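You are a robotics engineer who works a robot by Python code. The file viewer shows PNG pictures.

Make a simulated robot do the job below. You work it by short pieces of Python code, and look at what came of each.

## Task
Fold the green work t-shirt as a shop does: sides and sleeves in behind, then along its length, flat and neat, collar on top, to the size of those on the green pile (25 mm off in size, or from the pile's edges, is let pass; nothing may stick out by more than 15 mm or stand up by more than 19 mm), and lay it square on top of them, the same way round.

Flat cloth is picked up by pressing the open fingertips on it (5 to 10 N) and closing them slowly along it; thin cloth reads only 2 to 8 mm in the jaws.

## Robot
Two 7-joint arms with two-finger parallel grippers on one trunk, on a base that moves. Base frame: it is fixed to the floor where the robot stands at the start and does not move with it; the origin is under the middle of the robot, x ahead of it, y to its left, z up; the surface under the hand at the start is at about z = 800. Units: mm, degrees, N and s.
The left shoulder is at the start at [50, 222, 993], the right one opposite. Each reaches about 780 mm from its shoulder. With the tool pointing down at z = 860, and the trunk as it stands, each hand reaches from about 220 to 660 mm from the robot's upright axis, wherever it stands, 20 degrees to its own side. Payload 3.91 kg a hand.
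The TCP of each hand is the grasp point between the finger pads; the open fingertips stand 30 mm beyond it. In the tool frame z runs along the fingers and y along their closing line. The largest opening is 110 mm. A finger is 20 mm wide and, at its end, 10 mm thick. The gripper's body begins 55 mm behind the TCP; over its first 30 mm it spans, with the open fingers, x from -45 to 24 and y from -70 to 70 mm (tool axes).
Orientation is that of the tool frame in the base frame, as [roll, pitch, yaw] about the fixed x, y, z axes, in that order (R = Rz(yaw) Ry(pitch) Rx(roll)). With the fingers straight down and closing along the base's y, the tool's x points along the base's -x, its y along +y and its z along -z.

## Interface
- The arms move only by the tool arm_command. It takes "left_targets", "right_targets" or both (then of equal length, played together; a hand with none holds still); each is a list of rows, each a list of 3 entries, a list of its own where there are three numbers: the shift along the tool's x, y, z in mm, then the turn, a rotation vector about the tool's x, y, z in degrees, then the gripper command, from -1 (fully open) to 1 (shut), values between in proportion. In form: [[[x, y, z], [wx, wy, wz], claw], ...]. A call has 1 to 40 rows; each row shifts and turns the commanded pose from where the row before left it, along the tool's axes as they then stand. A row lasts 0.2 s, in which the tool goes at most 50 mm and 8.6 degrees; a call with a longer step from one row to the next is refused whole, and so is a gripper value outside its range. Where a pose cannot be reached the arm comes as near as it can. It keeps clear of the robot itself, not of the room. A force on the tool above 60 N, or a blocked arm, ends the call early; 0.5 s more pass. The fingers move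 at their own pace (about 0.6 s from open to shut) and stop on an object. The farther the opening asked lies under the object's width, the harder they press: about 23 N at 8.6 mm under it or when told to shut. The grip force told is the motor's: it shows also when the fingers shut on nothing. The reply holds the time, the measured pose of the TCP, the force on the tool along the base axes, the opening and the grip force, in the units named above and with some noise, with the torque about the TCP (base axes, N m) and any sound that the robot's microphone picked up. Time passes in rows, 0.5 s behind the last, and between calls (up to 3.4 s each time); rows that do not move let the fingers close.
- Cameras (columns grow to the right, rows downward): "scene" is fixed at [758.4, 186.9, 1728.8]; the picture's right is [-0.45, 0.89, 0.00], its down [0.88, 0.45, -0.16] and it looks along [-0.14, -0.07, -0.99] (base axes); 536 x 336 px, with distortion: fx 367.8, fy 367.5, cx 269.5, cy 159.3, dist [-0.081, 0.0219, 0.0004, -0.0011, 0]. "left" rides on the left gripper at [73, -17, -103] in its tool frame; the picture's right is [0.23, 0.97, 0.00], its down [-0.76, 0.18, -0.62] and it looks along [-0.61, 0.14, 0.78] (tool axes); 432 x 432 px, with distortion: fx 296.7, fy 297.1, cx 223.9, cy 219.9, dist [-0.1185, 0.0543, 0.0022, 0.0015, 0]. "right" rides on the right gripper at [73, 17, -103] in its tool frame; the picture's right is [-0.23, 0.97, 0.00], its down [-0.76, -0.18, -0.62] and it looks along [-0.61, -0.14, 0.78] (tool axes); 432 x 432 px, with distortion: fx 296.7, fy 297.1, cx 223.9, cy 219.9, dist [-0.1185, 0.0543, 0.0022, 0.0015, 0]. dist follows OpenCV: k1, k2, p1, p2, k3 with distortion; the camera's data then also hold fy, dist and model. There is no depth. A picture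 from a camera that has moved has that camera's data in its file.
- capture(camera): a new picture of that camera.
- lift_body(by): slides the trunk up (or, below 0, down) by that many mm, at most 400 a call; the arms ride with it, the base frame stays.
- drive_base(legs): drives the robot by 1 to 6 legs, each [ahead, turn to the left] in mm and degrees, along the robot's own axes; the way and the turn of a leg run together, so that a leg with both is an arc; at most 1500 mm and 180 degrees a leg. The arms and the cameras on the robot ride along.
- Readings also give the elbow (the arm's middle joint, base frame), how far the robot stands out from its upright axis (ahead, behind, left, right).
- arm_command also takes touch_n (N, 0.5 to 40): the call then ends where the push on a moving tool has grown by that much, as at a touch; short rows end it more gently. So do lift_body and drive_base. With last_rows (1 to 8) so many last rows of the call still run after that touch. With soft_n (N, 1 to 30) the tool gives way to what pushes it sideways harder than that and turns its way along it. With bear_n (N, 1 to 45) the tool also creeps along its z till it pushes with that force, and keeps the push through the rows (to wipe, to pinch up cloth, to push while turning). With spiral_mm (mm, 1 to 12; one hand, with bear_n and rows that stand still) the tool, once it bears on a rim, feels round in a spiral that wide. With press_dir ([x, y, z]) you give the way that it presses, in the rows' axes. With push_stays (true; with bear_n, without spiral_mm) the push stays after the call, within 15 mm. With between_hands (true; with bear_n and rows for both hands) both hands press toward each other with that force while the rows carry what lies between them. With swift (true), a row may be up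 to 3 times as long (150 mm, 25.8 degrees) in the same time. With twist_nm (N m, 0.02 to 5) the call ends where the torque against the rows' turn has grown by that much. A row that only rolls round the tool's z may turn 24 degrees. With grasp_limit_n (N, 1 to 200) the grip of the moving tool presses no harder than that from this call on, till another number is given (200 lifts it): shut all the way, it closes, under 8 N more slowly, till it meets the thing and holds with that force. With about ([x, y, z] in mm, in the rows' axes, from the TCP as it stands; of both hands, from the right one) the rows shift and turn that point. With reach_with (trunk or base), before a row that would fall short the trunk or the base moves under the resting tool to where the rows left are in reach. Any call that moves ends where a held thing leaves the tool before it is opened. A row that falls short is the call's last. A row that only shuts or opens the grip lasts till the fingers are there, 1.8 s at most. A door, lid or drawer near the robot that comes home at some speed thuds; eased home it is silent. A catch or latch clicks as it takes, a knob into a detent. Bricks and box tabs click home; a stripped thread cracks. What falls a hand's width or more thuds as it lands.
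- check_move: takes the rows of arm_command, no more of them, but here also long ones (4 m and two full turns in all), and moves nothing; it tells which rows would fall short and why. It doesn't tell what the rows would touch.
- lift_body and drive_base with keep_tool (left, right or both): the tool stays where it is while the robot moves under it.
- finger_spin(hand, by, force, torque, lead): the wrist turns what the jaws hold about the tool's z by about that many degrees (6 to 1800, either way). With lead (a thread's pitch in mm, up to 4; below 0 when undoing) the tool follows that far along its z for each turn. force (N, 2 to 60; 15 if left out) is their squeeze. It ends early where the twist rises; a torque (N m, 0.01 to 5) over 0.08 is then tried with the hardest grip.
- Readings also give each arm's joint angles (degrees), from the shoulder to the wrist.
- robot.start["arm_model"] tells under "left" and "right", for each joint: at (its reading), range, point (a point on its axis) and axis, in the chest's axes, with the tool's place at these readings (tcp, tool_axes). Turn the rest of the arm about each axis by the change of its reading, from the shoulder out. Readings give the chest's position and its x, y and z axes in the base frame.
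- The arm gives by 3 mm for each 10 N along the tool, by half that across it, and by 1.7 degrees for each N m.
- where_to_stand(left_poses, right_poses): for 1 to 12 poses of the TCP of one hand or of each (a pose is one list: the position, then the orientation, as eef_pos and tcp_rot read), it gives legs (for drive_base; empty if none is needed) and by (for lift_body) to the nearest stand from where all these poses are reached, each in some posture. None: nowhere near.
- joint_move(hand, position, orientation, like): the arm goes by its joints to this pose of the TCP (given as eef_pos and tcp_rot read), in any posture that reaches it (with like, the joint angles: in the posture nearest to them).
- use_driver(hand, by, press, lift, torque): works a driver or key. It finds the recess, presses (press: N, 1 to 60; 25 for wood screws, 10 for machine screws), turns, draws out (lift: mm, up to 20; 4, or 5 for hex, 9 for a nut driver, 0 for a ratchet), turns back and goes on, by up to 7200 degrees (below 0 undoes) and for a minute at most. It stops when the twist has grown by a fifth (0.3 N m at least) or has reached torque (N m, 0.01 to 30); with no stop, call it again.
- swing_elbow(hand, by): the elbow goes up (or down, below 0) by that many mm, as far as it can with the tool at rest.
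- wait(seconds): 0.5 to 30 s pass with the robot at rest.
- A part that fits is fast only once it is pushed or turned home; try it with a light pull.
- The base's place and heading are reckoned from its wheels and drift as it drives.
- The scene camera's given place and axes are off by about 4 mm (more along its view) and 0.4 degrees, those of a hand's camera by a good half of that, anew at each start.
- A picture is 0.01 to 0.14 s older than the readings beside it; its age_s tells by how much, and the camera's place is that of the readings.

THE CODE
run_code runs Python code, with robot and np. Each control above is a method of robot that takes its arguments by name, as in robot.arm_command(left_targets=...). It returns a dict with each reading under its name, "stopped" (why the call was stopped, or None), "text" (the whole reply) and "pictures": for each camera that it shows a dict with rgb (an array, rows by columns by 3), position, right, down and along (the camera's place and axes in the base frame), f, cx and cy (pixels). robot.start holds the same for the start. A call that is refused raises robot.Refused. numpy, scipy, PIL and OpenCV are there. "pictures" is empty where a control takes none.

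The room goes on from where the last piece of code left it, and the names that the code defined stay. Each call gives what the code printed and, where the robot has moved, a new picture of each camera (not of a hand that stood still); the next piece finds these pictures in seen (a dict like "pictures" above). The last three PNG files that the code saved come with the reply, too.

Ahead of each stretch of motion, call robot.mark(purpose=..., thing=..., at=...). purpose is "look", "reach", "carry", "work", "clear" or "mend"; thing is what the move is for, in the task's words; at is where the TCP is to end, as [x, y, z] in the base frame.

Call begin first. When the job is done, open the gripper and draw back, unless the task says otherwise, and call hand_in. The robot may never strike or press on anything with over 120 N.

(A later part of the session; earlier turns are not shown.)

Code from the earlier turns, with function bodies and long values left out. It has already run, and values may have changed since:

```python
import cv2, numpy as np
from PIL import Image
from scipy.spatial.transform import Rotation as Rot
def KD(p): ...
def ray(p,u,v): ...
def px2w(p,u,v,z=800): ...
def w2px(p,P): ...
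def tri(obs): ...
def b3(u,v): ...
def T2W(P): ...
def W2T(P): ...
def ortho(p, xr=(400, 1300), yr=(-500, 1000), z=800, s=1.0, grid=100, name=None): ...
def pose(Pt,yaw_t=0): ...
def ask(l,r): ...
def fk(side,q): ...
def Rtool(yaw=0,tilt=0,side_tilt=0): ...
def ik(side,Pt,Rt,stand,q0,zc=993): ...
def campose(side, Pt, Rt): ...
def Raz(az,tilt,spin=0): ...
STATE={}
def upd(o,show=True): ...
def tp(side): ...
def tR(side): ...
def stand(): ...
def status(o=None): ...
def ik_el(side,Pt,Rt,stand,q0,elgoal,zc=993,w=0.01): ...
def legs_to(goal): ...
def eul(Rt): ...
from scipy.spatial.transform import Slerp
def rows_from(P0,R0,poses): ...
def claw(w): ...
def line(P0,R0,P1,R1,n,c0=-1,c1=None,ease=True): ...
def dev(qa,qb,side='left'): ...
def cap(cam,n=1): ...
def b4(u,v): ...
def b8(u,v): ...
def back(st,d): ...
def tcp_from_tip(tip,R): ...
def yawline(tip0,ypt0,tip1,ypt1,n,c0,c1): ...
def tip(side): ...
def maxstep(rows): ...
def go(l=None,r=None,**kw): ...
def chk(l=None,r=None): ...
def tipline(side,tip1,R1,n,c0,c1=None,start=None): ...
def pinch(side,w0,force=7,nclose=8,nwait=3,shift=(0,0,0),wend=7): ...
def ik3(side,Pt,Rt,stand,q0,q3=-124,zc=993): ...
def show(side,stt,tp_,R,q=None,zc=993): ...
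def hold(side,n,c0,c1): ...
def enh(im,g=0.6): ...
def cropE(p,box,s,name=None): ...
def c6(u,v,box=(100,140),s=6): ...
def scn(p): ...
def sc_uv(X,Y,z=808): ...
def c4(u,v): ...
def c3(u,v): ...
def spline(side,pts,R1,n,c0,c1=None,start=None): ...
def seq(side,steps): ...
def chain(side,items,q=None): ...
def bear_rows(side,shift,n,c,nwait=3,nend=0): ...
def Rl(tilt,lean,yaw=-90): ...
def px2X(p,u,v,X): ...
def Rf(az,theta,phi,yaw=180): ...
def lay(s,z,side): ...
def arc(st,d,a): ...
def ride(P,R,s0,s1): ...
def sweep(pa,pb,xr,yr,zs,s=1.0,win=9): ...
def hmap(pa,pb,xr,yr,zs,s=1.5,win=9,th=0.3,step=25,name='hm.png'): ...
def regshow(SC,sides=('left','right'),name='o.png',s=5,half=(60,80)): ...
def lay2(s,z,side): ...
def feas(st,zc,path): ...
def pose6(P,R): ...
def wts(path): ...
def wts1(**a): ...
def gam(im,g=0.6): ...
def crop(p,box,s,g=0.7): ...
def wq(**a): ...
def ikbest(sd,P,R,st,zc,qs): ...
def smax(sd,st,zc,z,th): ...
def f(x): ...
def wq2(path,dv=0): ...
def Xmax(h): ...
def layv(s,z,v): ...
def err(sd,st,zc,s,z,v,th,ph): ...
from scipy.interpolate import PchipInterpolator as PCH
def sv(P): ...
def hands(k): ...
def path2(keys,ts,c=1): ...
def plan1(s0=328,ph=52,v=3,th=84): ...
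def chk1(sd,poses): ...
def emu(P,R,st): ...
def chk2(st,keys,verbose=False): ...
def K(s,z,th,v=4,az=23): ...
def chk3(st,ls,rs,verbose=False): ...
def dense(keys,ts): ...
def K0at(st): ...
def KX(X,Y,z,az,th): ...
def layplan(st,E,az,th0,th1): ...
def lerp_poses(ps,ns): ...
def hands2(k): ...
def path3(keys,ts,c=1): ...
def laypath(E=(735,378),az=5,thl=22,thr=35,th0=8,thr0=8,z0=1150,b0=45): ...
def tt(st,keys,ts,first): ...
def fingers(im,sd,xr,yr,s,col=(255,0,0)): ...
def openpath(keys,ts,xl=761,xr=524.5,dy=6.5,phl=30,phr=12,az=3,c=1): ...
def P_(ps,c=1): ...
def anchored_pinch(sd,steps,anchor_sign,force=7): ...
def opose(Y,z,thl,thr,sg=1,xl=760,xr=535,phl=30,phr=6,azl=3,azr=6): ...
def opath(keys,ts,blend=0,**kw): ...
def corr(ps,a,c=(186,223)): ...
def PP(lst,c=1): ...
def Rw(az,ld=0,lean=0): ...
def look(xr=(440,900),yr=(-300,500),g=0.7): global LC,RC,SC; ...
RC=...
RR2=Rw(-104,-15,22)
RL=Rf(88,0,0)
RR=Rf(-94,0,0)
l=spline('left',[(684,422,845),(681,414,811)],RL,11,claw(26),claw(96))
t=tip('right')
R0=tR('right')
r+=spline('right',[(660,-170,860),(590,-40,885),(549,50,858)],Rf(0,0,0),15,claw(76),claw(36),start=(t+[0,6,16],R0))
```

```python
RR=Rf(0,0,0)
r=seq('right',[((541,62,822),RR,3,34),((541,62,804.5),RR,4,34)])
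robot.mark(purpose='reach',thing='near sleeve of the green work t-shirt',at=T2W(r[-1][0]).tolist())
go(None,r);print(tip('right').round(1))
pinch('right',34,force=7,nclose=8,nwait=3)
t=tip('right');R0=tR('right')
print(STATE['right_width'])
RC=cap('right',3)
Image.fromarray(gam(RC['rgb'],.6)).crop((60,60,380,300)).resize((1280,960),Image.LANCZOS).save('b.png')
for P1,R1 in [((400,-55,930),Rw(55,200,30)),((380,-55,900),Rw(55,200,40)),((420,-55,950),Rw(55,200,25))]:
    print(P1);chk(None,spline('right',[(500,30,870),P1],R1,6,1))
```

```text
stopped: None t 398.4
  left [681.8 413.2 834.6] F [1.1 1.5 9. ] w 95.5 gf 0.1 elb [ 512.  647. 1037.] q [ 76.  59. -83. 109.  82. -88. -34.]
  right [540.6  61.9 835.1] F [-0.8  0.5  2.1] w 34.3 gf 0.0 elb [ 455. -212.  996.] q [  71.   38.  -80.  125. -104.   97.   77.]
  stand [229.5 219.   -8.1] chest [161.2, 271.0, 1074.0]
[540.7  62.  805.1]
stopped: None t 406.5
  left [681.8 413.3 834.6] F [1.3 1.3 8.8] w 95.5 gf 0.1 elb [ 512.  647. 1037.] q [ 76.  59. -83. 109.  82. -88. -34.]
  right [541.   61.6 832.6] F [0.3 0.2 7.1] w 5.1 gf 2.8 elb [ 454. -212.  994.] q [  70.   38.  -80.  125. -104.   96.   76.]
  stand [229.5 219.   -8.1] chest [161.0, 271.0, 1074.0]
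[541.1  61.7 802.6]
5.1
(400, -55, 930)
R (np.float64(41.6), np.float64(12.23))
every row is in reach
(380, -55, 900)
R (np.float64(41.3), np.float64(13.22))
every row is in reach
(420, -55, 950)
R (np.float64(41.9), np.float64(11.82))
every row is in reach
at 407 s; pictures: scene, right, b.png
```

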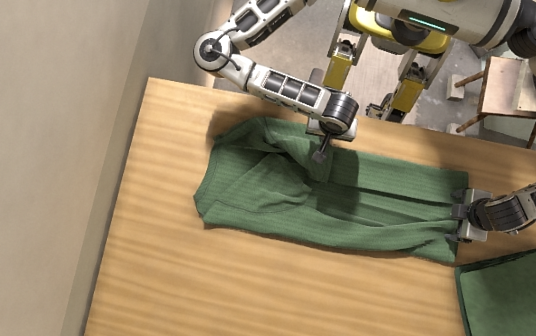

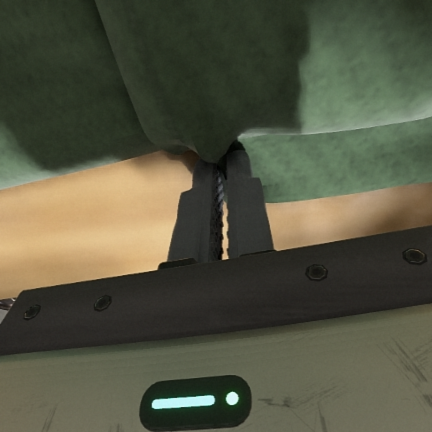

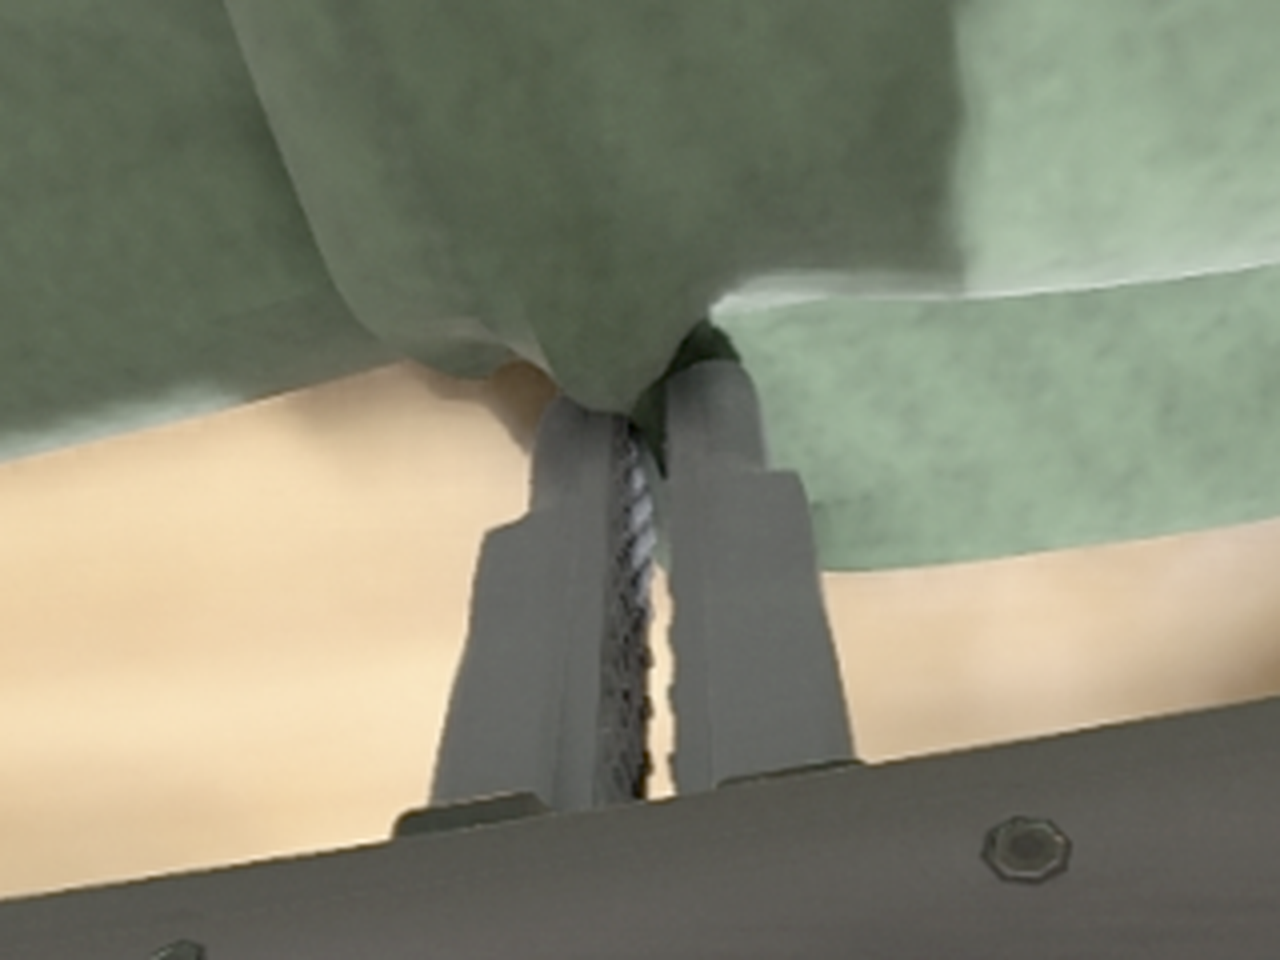

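```python
t=tip('right');R0=tR('right')
r=P_([(t,R0)]*2)+spline('right',[(530,50,835),(475,0,890),(400,-60,922)],Rw(55,200,30),14,1)
if chk(None,r):
    robot.mark(purpose='work',thing='near sleeve of the green work t-shirt',at=T2W(r[-1][0]).tolist())
    go(None,r);look((340,900))
```

```text
R (np.float64(19.0), np.float64(5.32))
every row is in reach
stopped: None t 410.2
  left [681.9 413.3 834.5] F [-0.2 -0.4  9.8] w 95.5 gf 0.6 elb [ 512.  647. 1036.] q [ 77.  59. -83. 109.  82. -88. -34.]
  right [414.9 -55.2 946.2] F [ 0.8  0.2 -0.3] w 2.7 gf 23.3 elb [ 375. -280. 1106.] q [102.  60. -94. 135. -58. 110.  16.]
  stand [229.5 219.   -8.1] chest [161.3, 270.9, 1072.4]
at 410 s; pictures: scene, right, b.png, a.png
```

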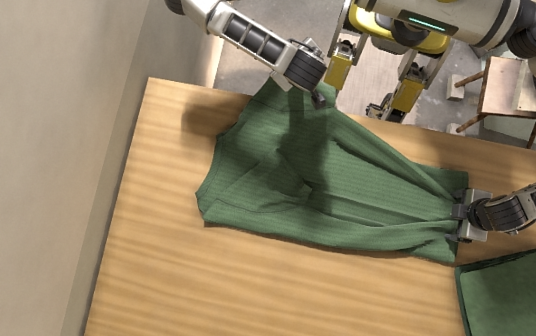

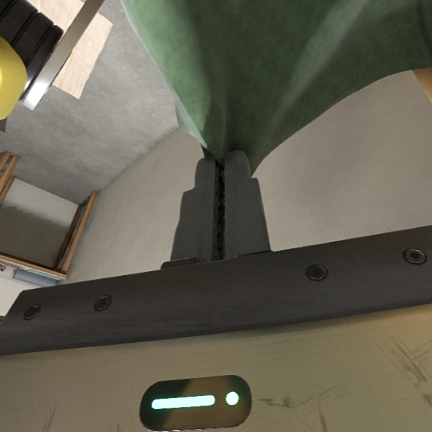

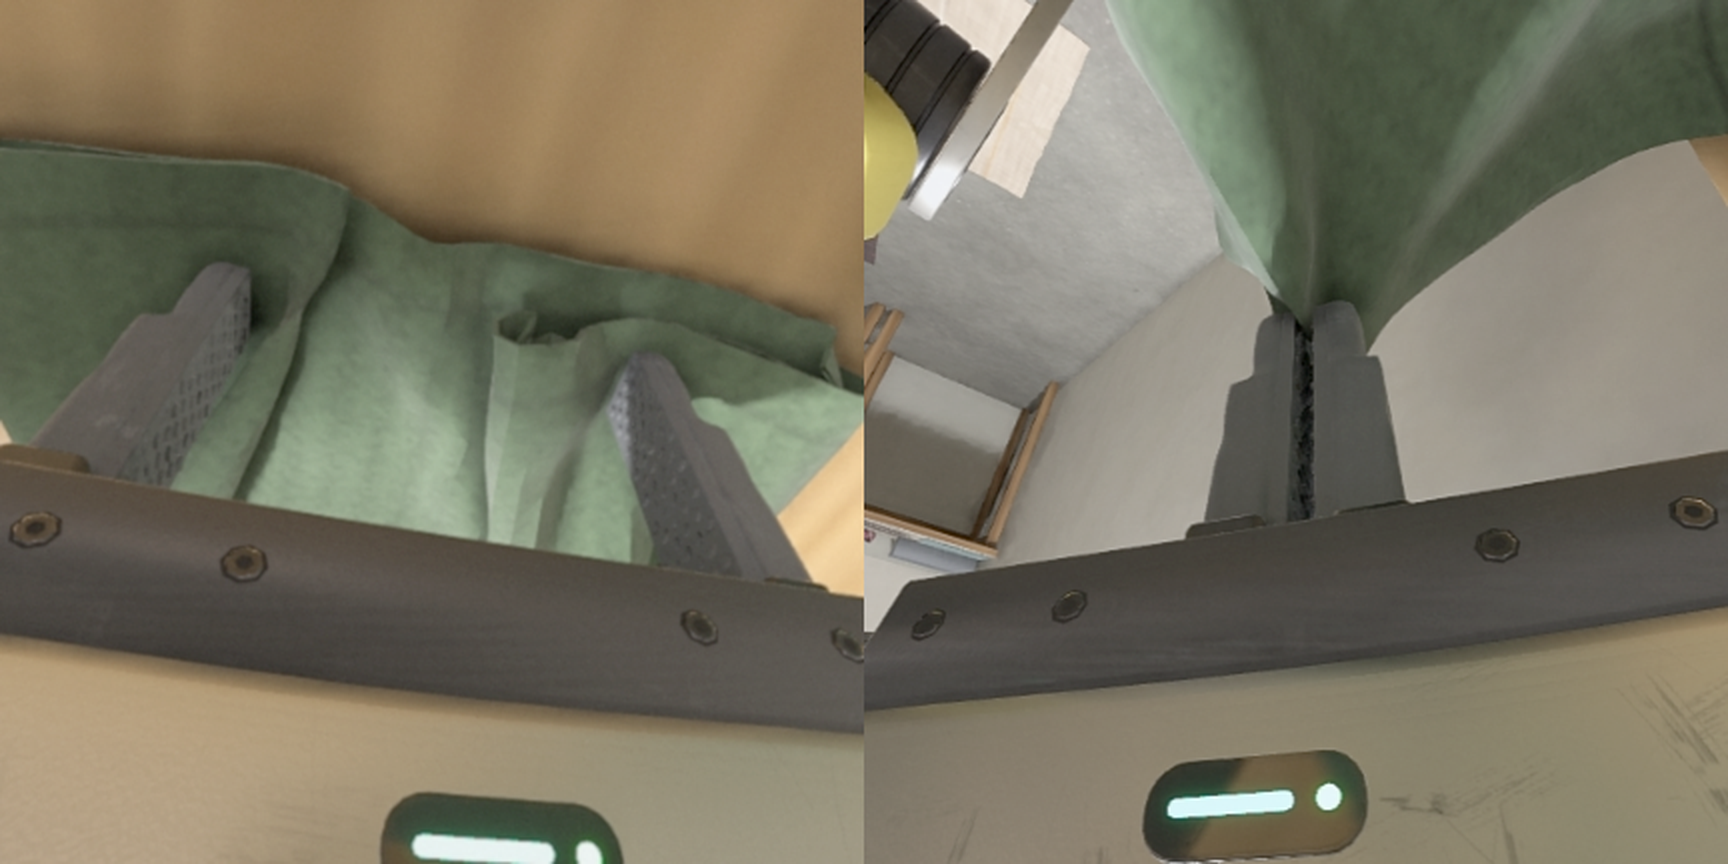

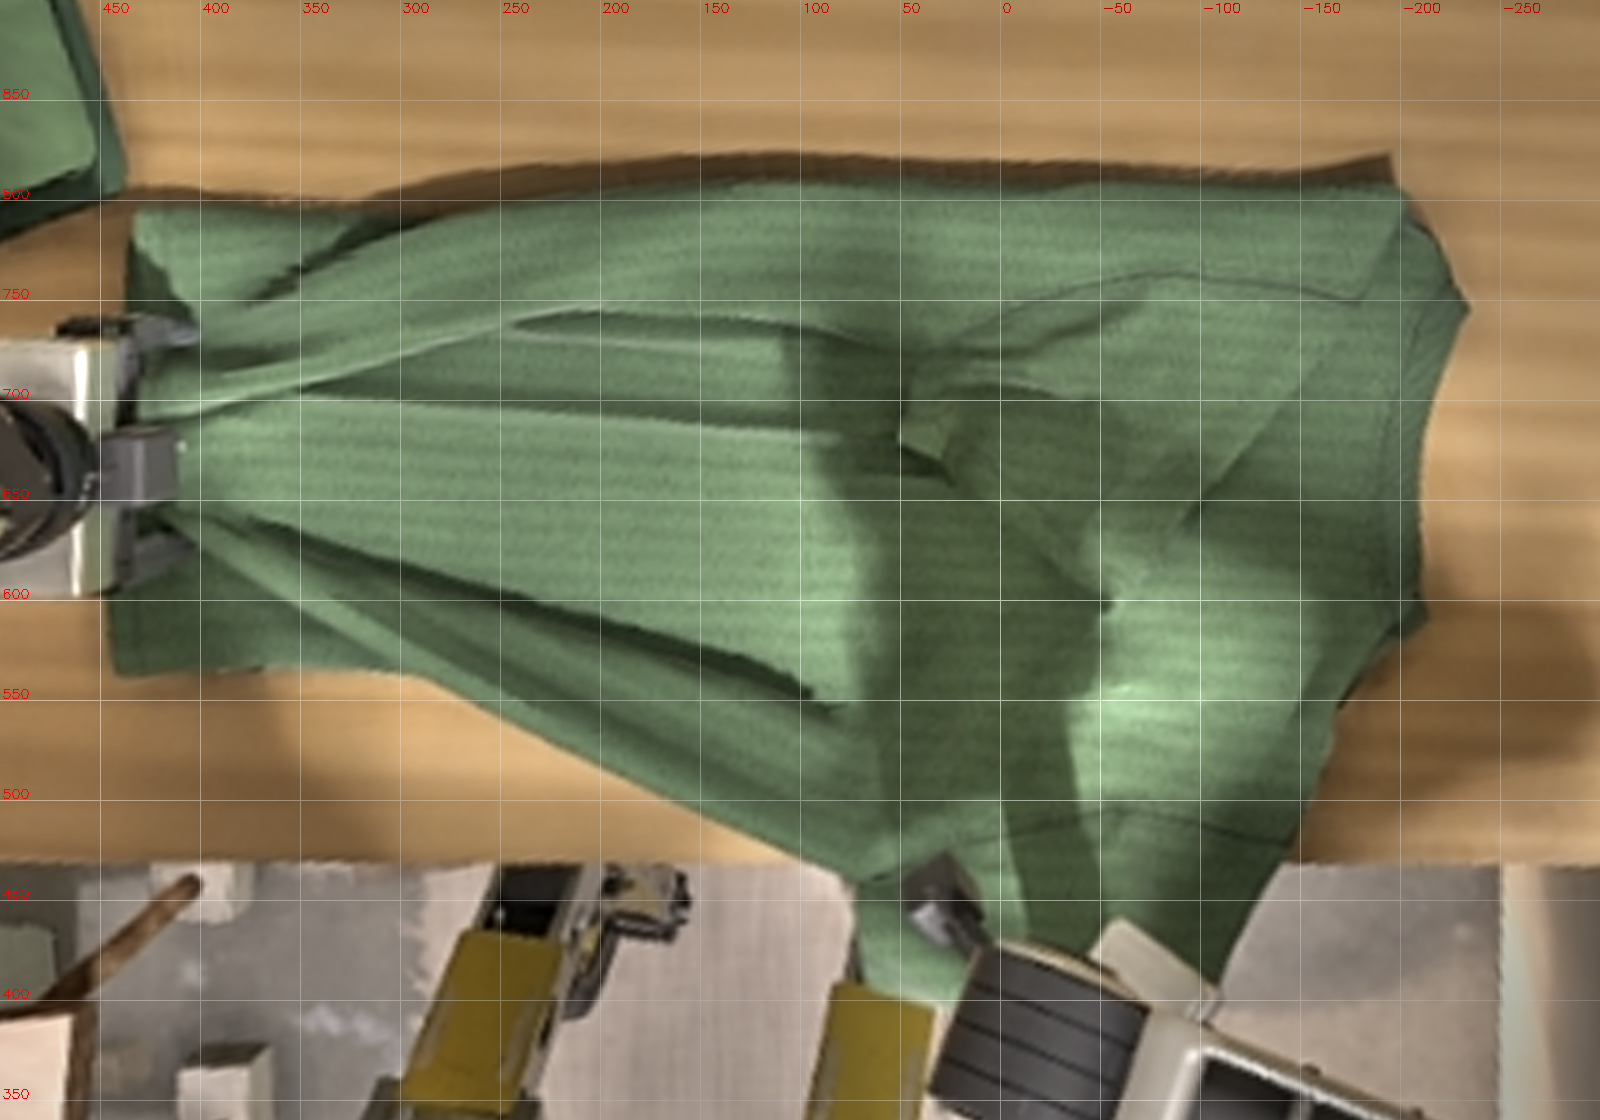

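```python
tr=tip('right');RR0=tR('right')
ts=[0,5,9,14,19,25]
kr=PCH(ts,np.array([tr,(392,-55,868),(445,-54,866),(525,-52,866),(602,-50,860),(676,-48,846)]))
sr=Slerp([0,5,25],Rot.from_matrix([RR0,Rw(58,200,34),Rw(114,222,28)]))
r=P_([(kr(i),sr(i).as_matrix()) for i in range(1,26)])
if chk(None,r+P_([(np.array([712,-47,815.]),Rw(116,225,26)),(np.array([725,-35,850.]),Rw(116,225,16))])):
    robot.mark(purpose='work',thing='near side and sleeve of the green work t-shirt',at=T2W(r[-1][0]).tolist())
    go(None,r);look()
```

```text
R (np.float64(46.3), np.float64(10.0))
every row is in reach
stopped: None t 415.7
  left [681.8 413.3 834.6] F [ 1.2 -0.9  8.6] w 95.5 gf 0.1 elb [ 512.  647. 1036.] q [ 77.  59. -83. 109.  82. -88. -34.]
  right [686.4 -38.8 873.2] F [ 1.8 -0.6  1. ] w 2.7 gf 23.2 elb [ 518. -133. 1108.] q [  98.   19. -112.   68.  -78.  104.  -76.]
  stand [229.5 219.   -8.1] chest [161.3, 271.0, 1072.9]
at 416 s; pictures: scene, right, b.png, a.png
```

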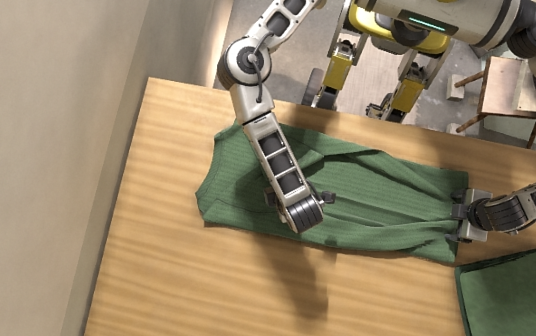

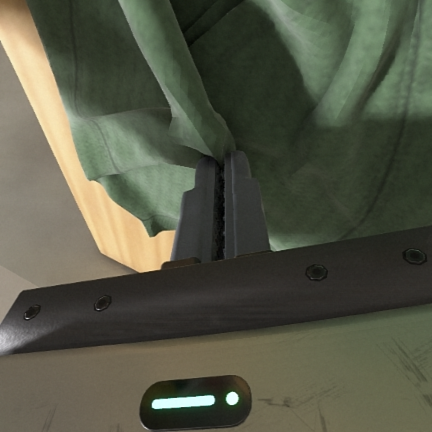

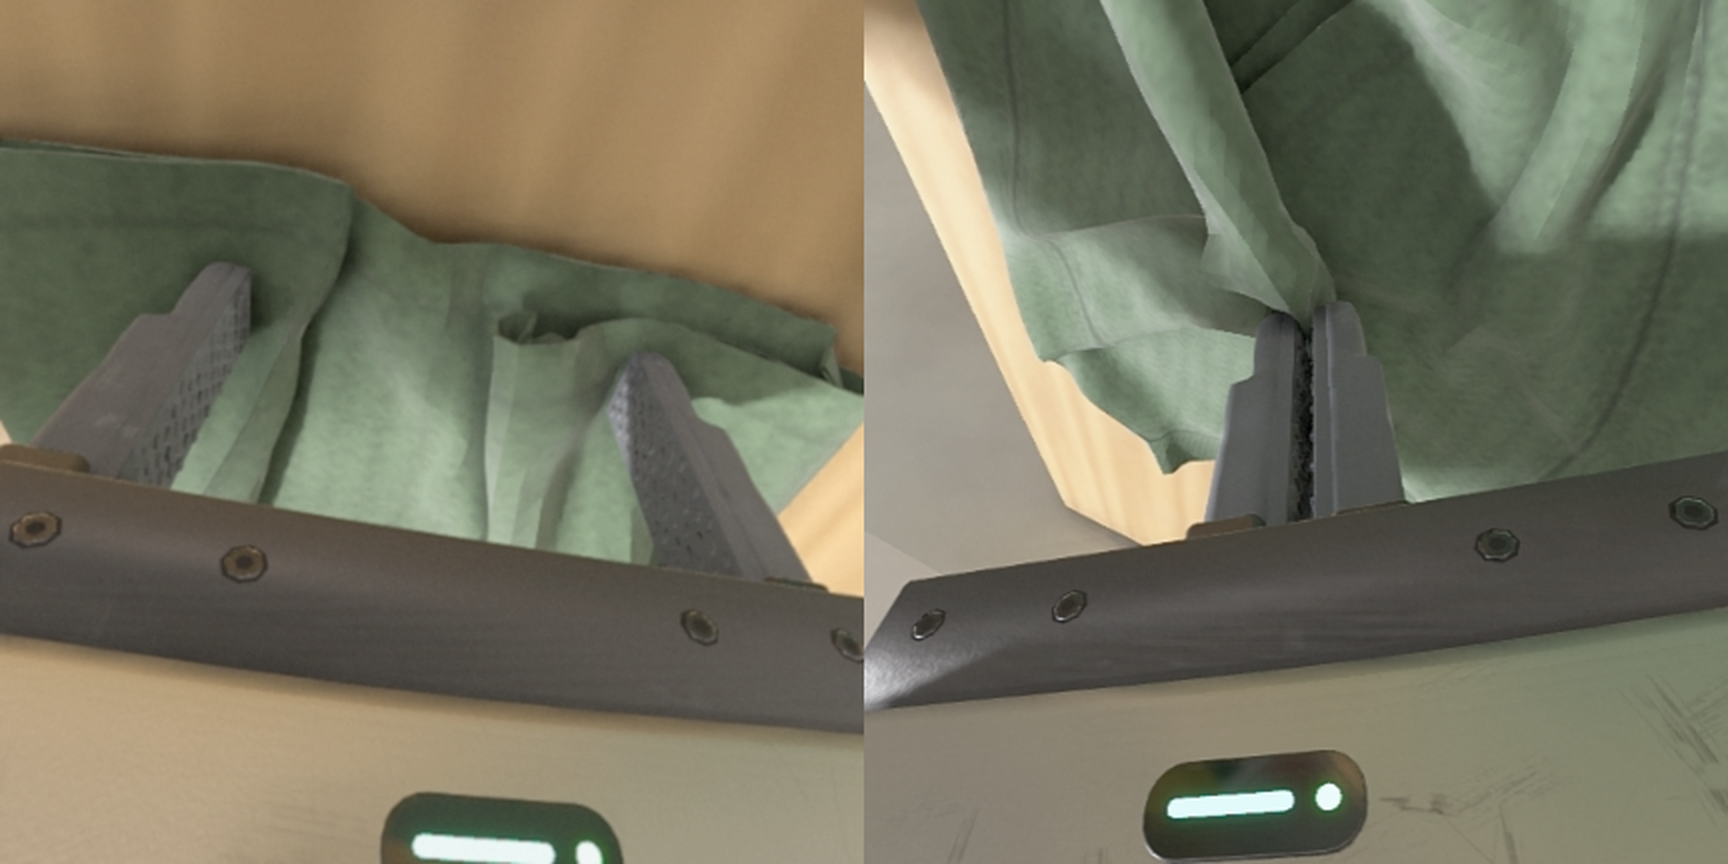

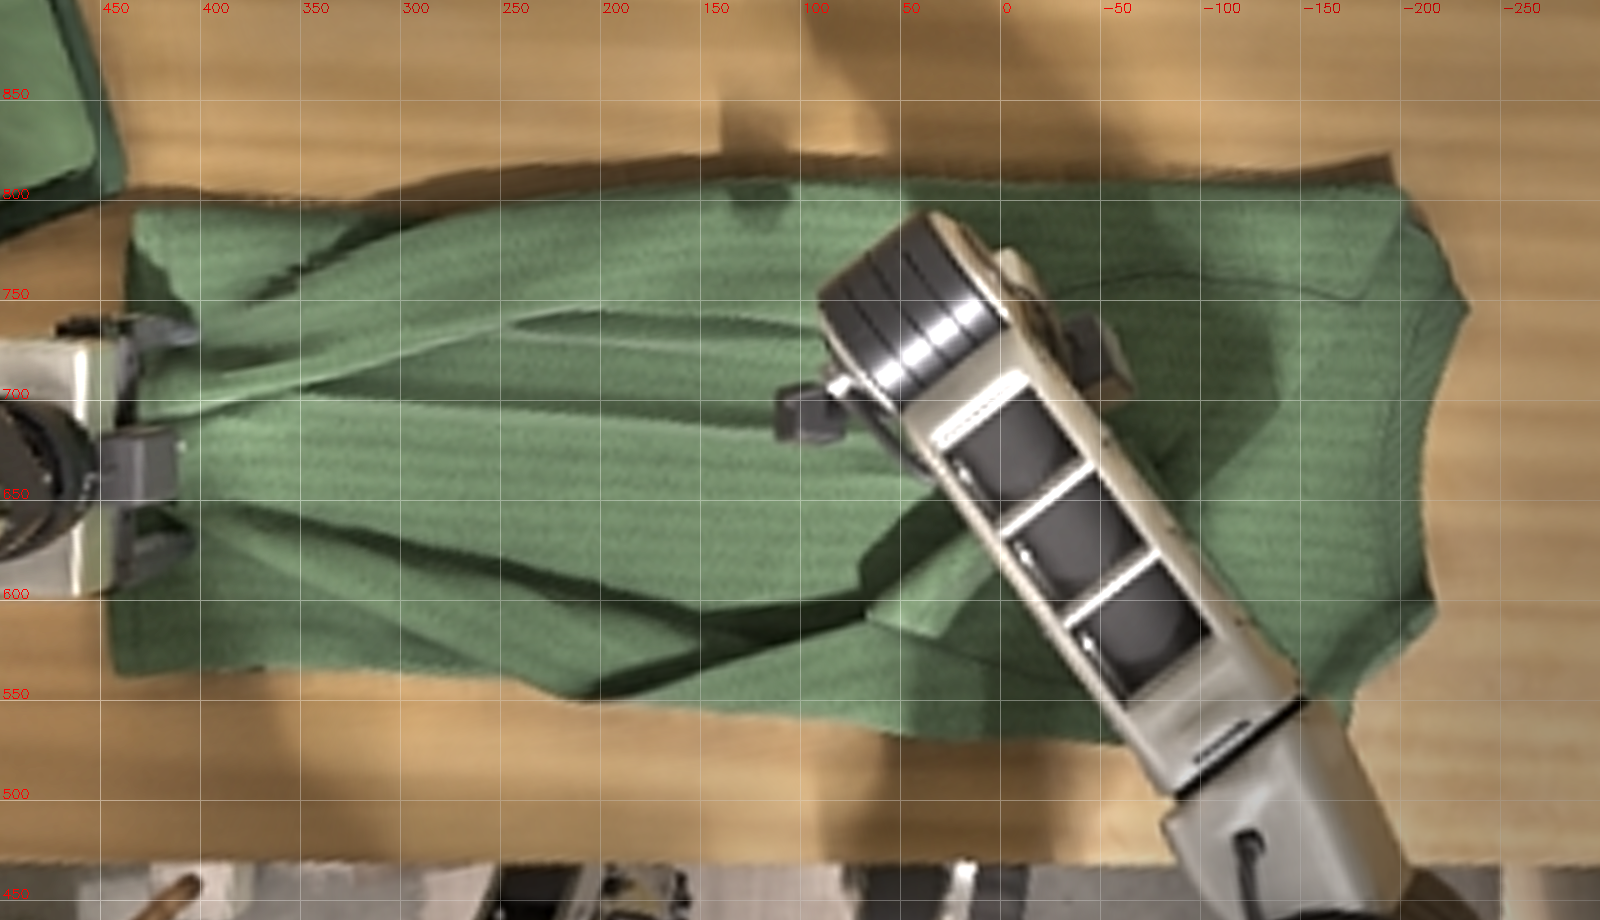

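```python
RC=cap('right',8)
Image.fromarray(enh(ortho(RC,(480,830),(-260,120),z=810,s=3.2,grid=50),.7)).save('a.png');print(W2T(RC['position']))
```

```text
[703.69202594  65.05945452 945.4       ]
at 416 s; pictures: a.png
```

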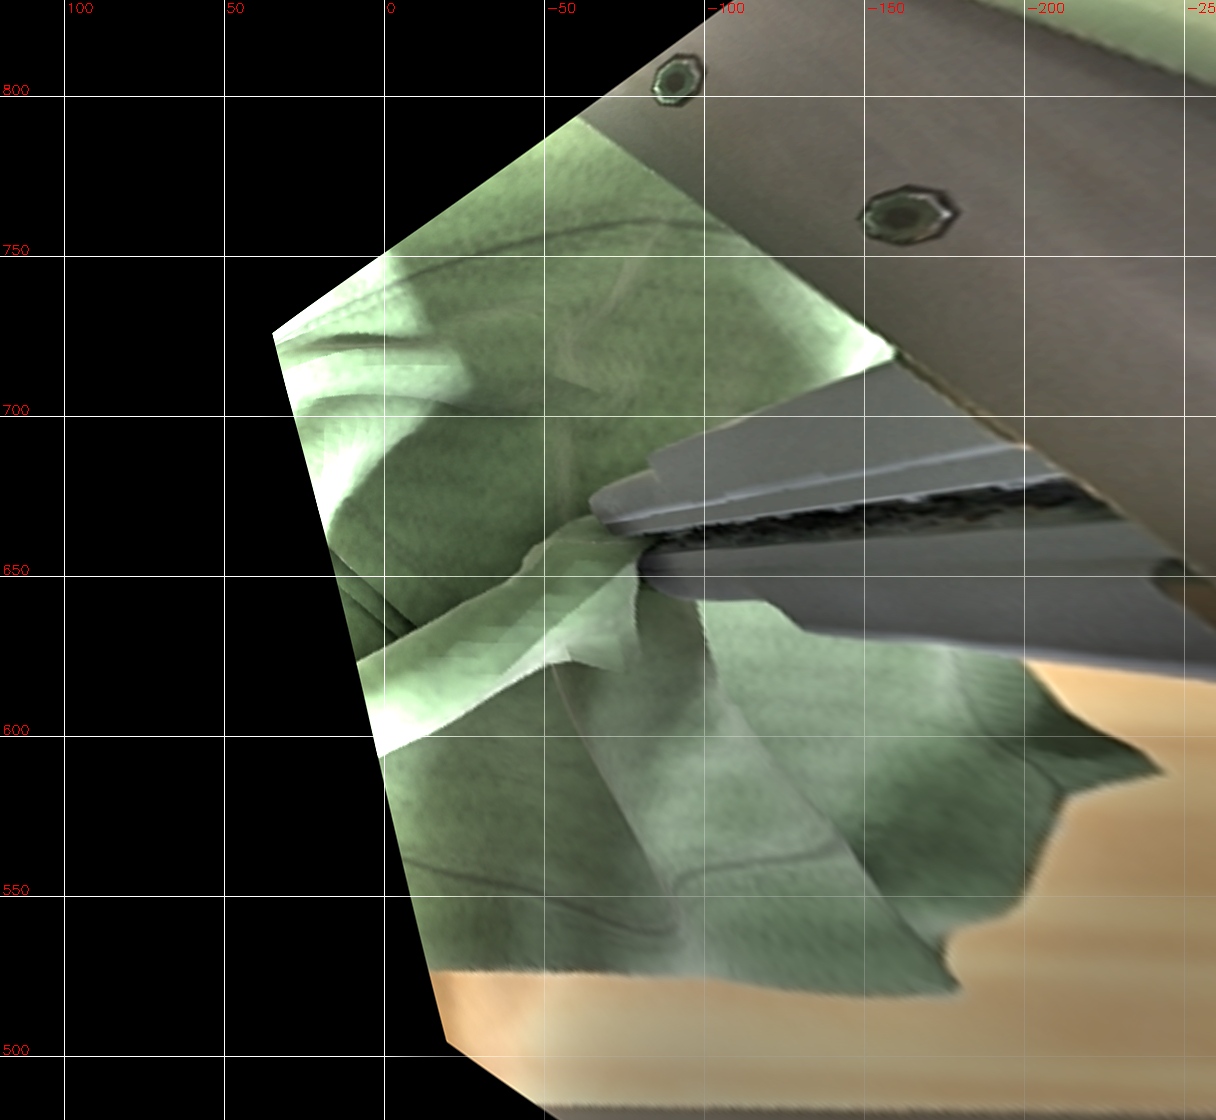

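```python
RR2=Rw(116,228,26)
r=spline('right',[(712,-48,834),(738,-48,816)],RR2,7,1)
if chk(None,r):
    robot.mark(purpose='work',thing='near side and sleeve of the green work t-shirt',at=T2W(r[-1][0]).tolist())
    go(None,r);look()
    Image.fromarray(enh(ortho(RC,(480,830),(-260,120),z=812,s=3.2,grid=50),.7)).save('c.png')
```

```text
R (np.float64(11.5), np.float64(0.63))
every row is in reach
stopped: None t 417.8
  left [681.8 413.4 834.6] F [ 1.2 -1.1  8.6] w 95.5 gf 0.1 elb [ 512.  647. 1036.] q [ 77.  59. -83. 109.  82. -88. -34.]
  right [746.7 -38.2 843.2] F [0.2 0.8 2.1] w 2.7 gf 22.9 elb [ 540.  -78. 1076.] q [  92.    8. -113.   44.  -82.  100.  -91.]
  stand [229.5 219.   -8.1] chest [161.2, 271.0, 1072.9]
at 418 s; pictures: scene, right, b.png, a.png, c.png
```

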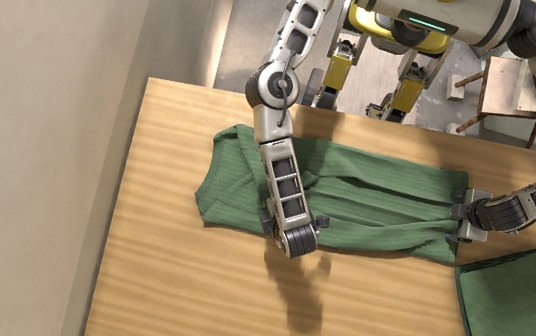

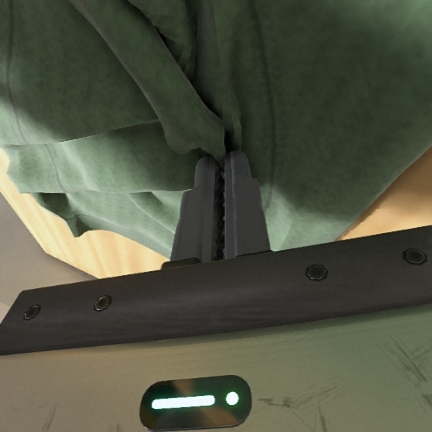

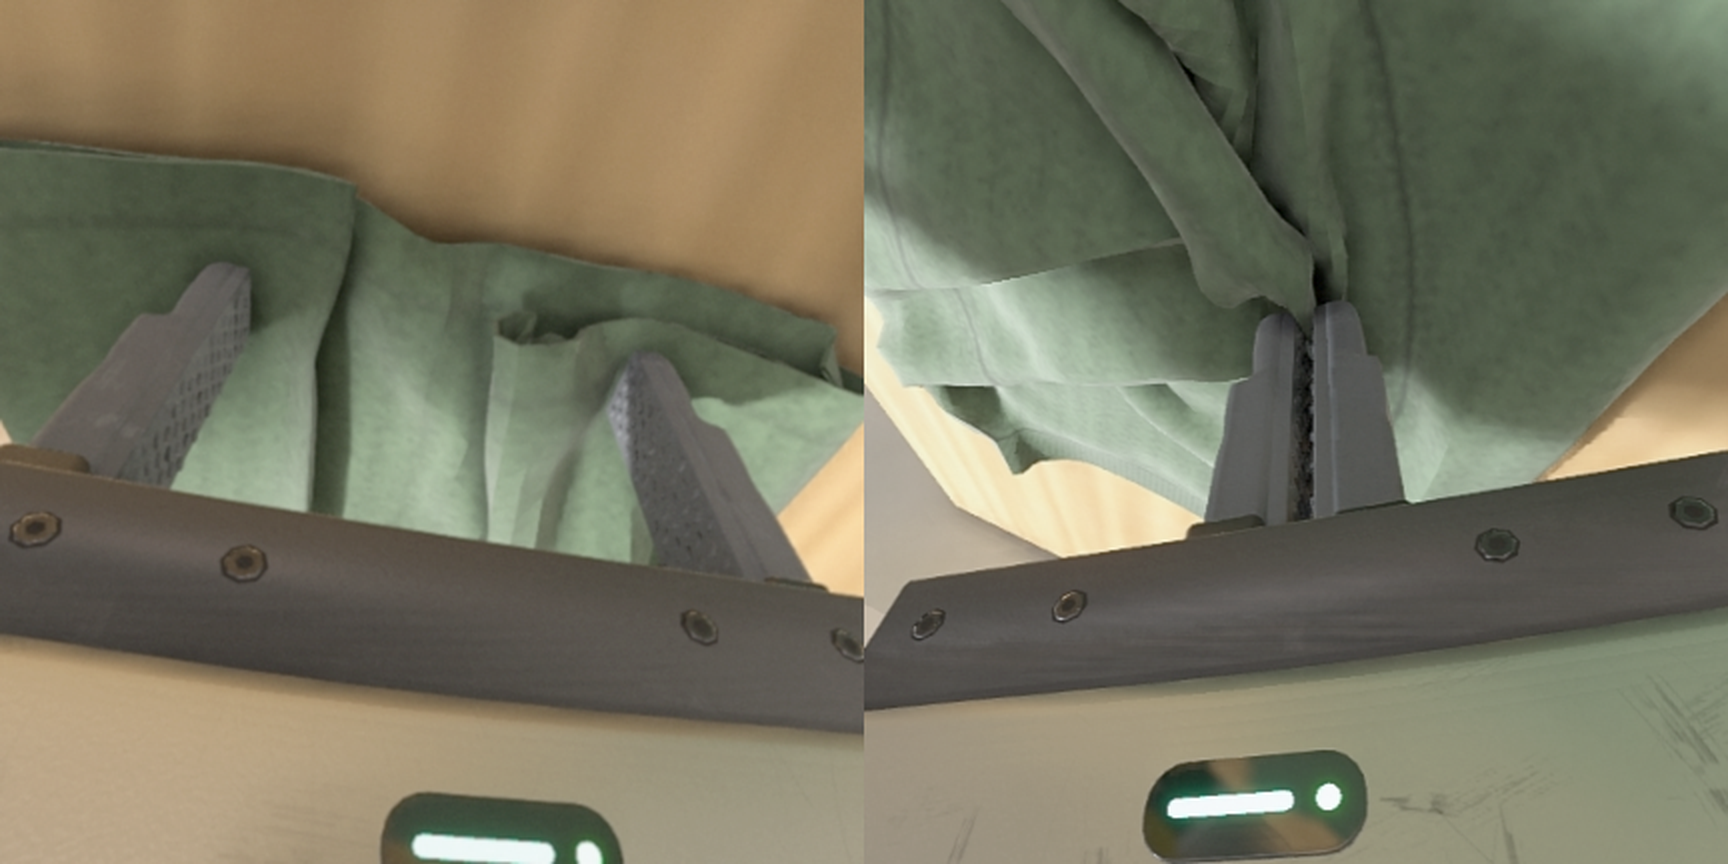

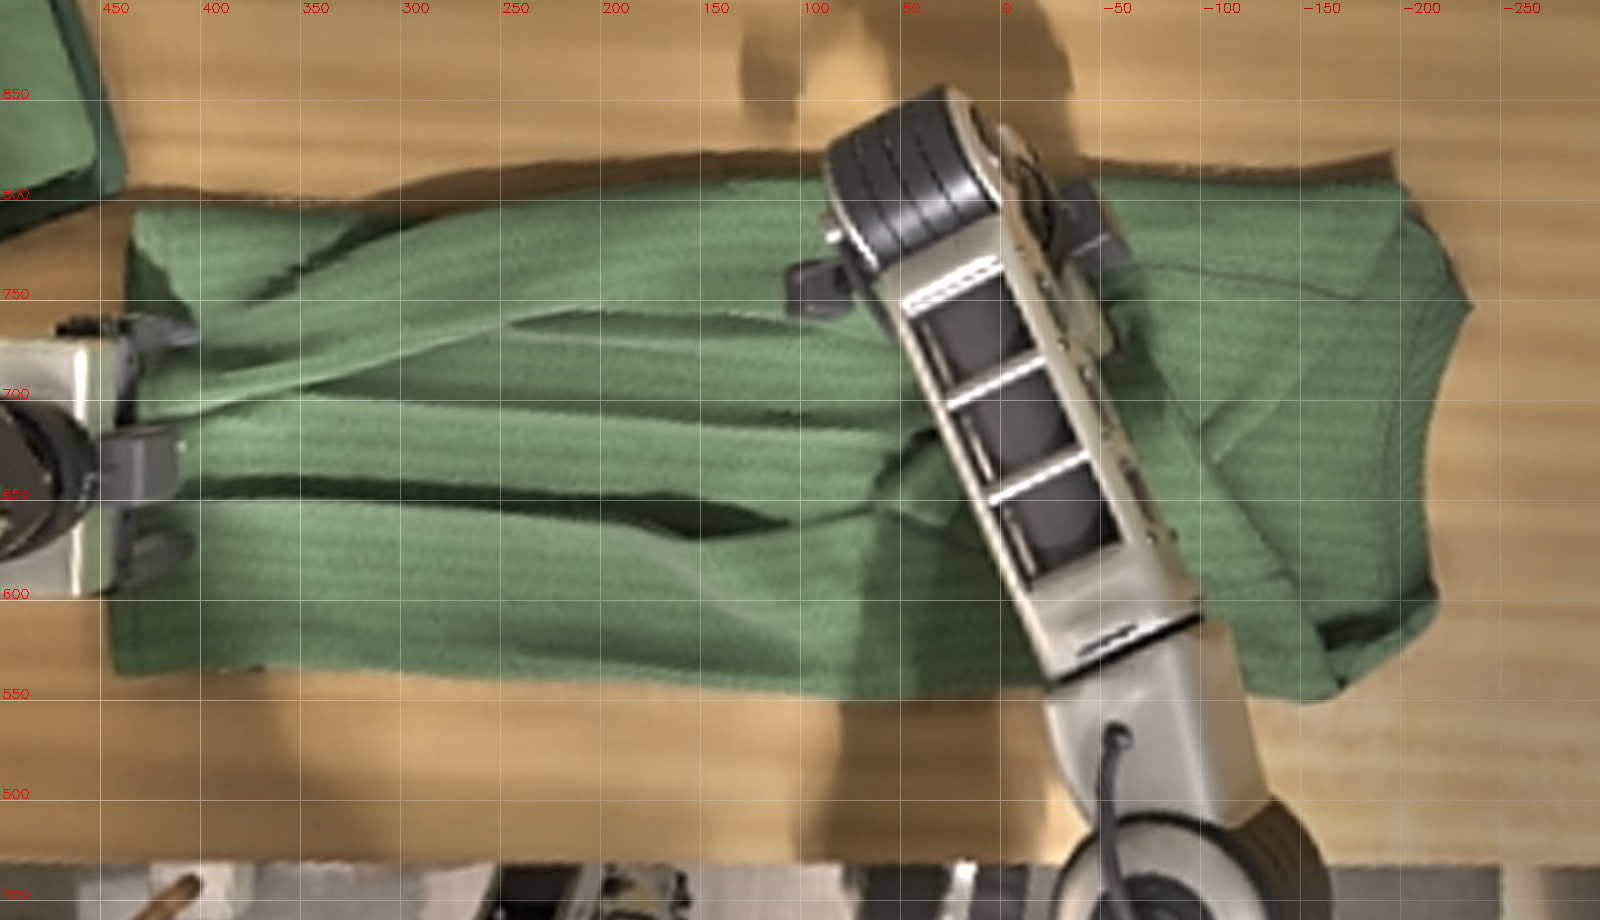

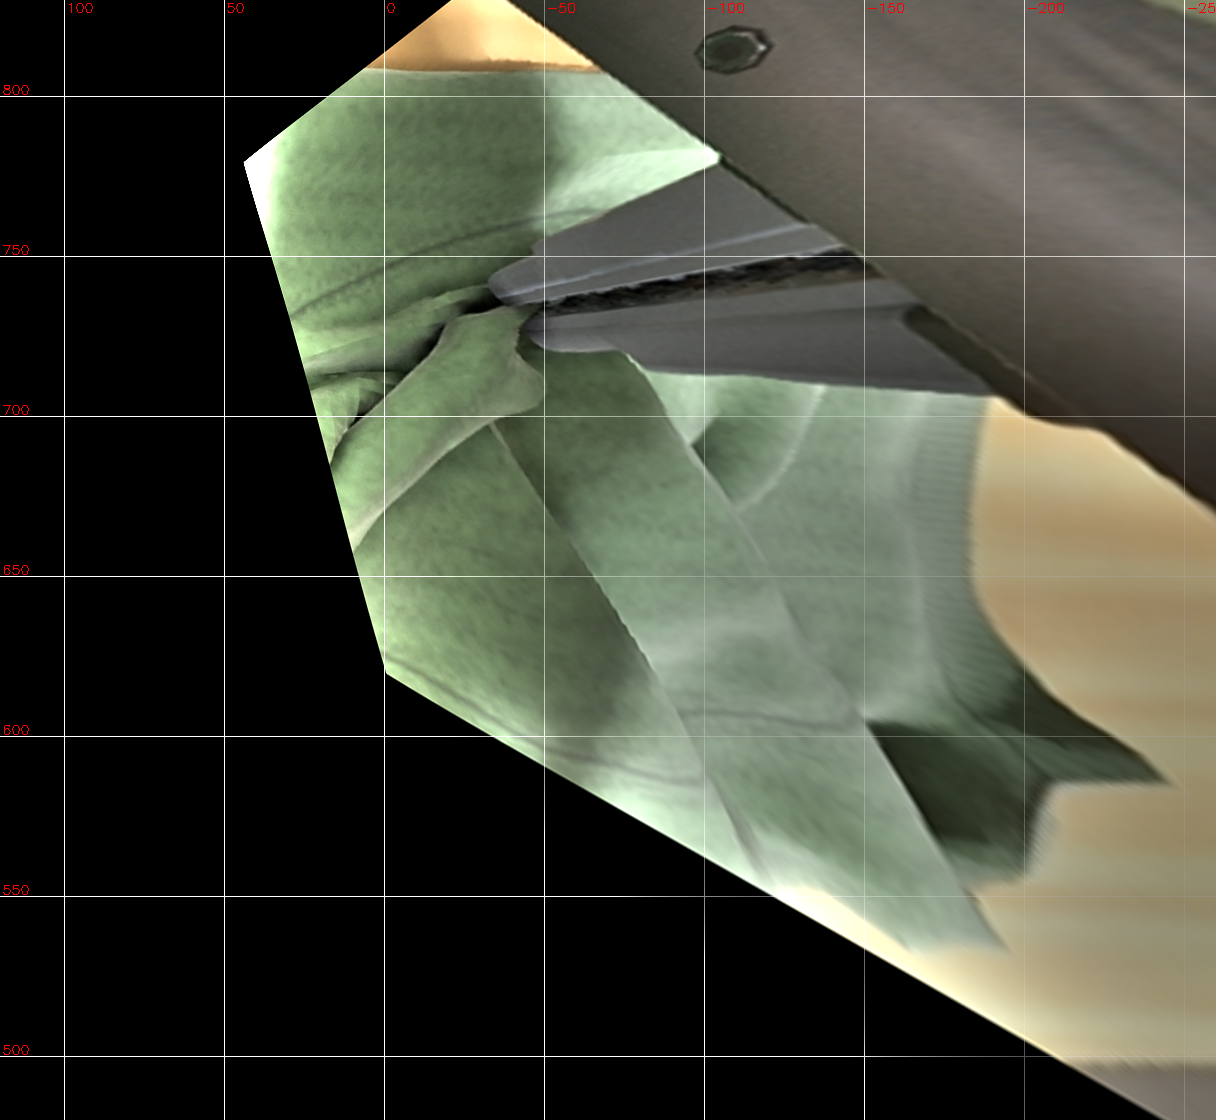

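```python
t=tip('right');R0=tR('right')
r=seq('right',[(t+[0,0,-2],R0,1,0),(t+[2,2,-2],R0,3,24),(t+[8,10,16],Rw(112,228,20),3,26)])
st=(t+np.array([8,10,16.]),Rw(112,228,20))
r+=spline('right',[(700,-5,890),(620,30,930)],Rw(60,180,6),10,claw(26),claw(40),start=st)
tl=tip('left');RL0=tR('left')
l=P_([(tl,RL0)]*7,claw(96))+spline('left',[(690,418,830),(735,425,880)],Rf(30,0,10),10,claw(96),claw(44))
if chk(l,r):
    robot.mark(purpose='clear',thing='near sleeve of the green work t-shirt',at=T2W(r[-1][0]).tolist())
    go(l,r);look()
    Image.fromarray(enh(ortho(RC,(480,830),(-260,160),z=812,s=3.2,grid=50),.7)).save('c.png')
```

```text
L (np.float64(10.8), np.float64(7.02))
R (np.float64(20.9), np.float64(6.4))
every row is in reach
stopped: None t 423.1
  left [730.8 422.5 906. ] F [ 1.8 -0.8 -0.5] w 44.1 gf 0.0 elb [ 529.  632. 1063.] q [ 86.  55. -81. 104.  79. -96. -94.]
  right [623.4  30.  959. ] F [-0.6 -0.4  0.1] w 39.8 gf 0.0 elb [ 465. -196. 1164.] q [ 112.   34. -104.  101.  -68.   89.   -5.]
  stand [229.5 219.   -8.1] chest [161.8, 271.3, 1072.8]
at 423 s; pictures: scene, right, left, b.png, a.png, c.png
```

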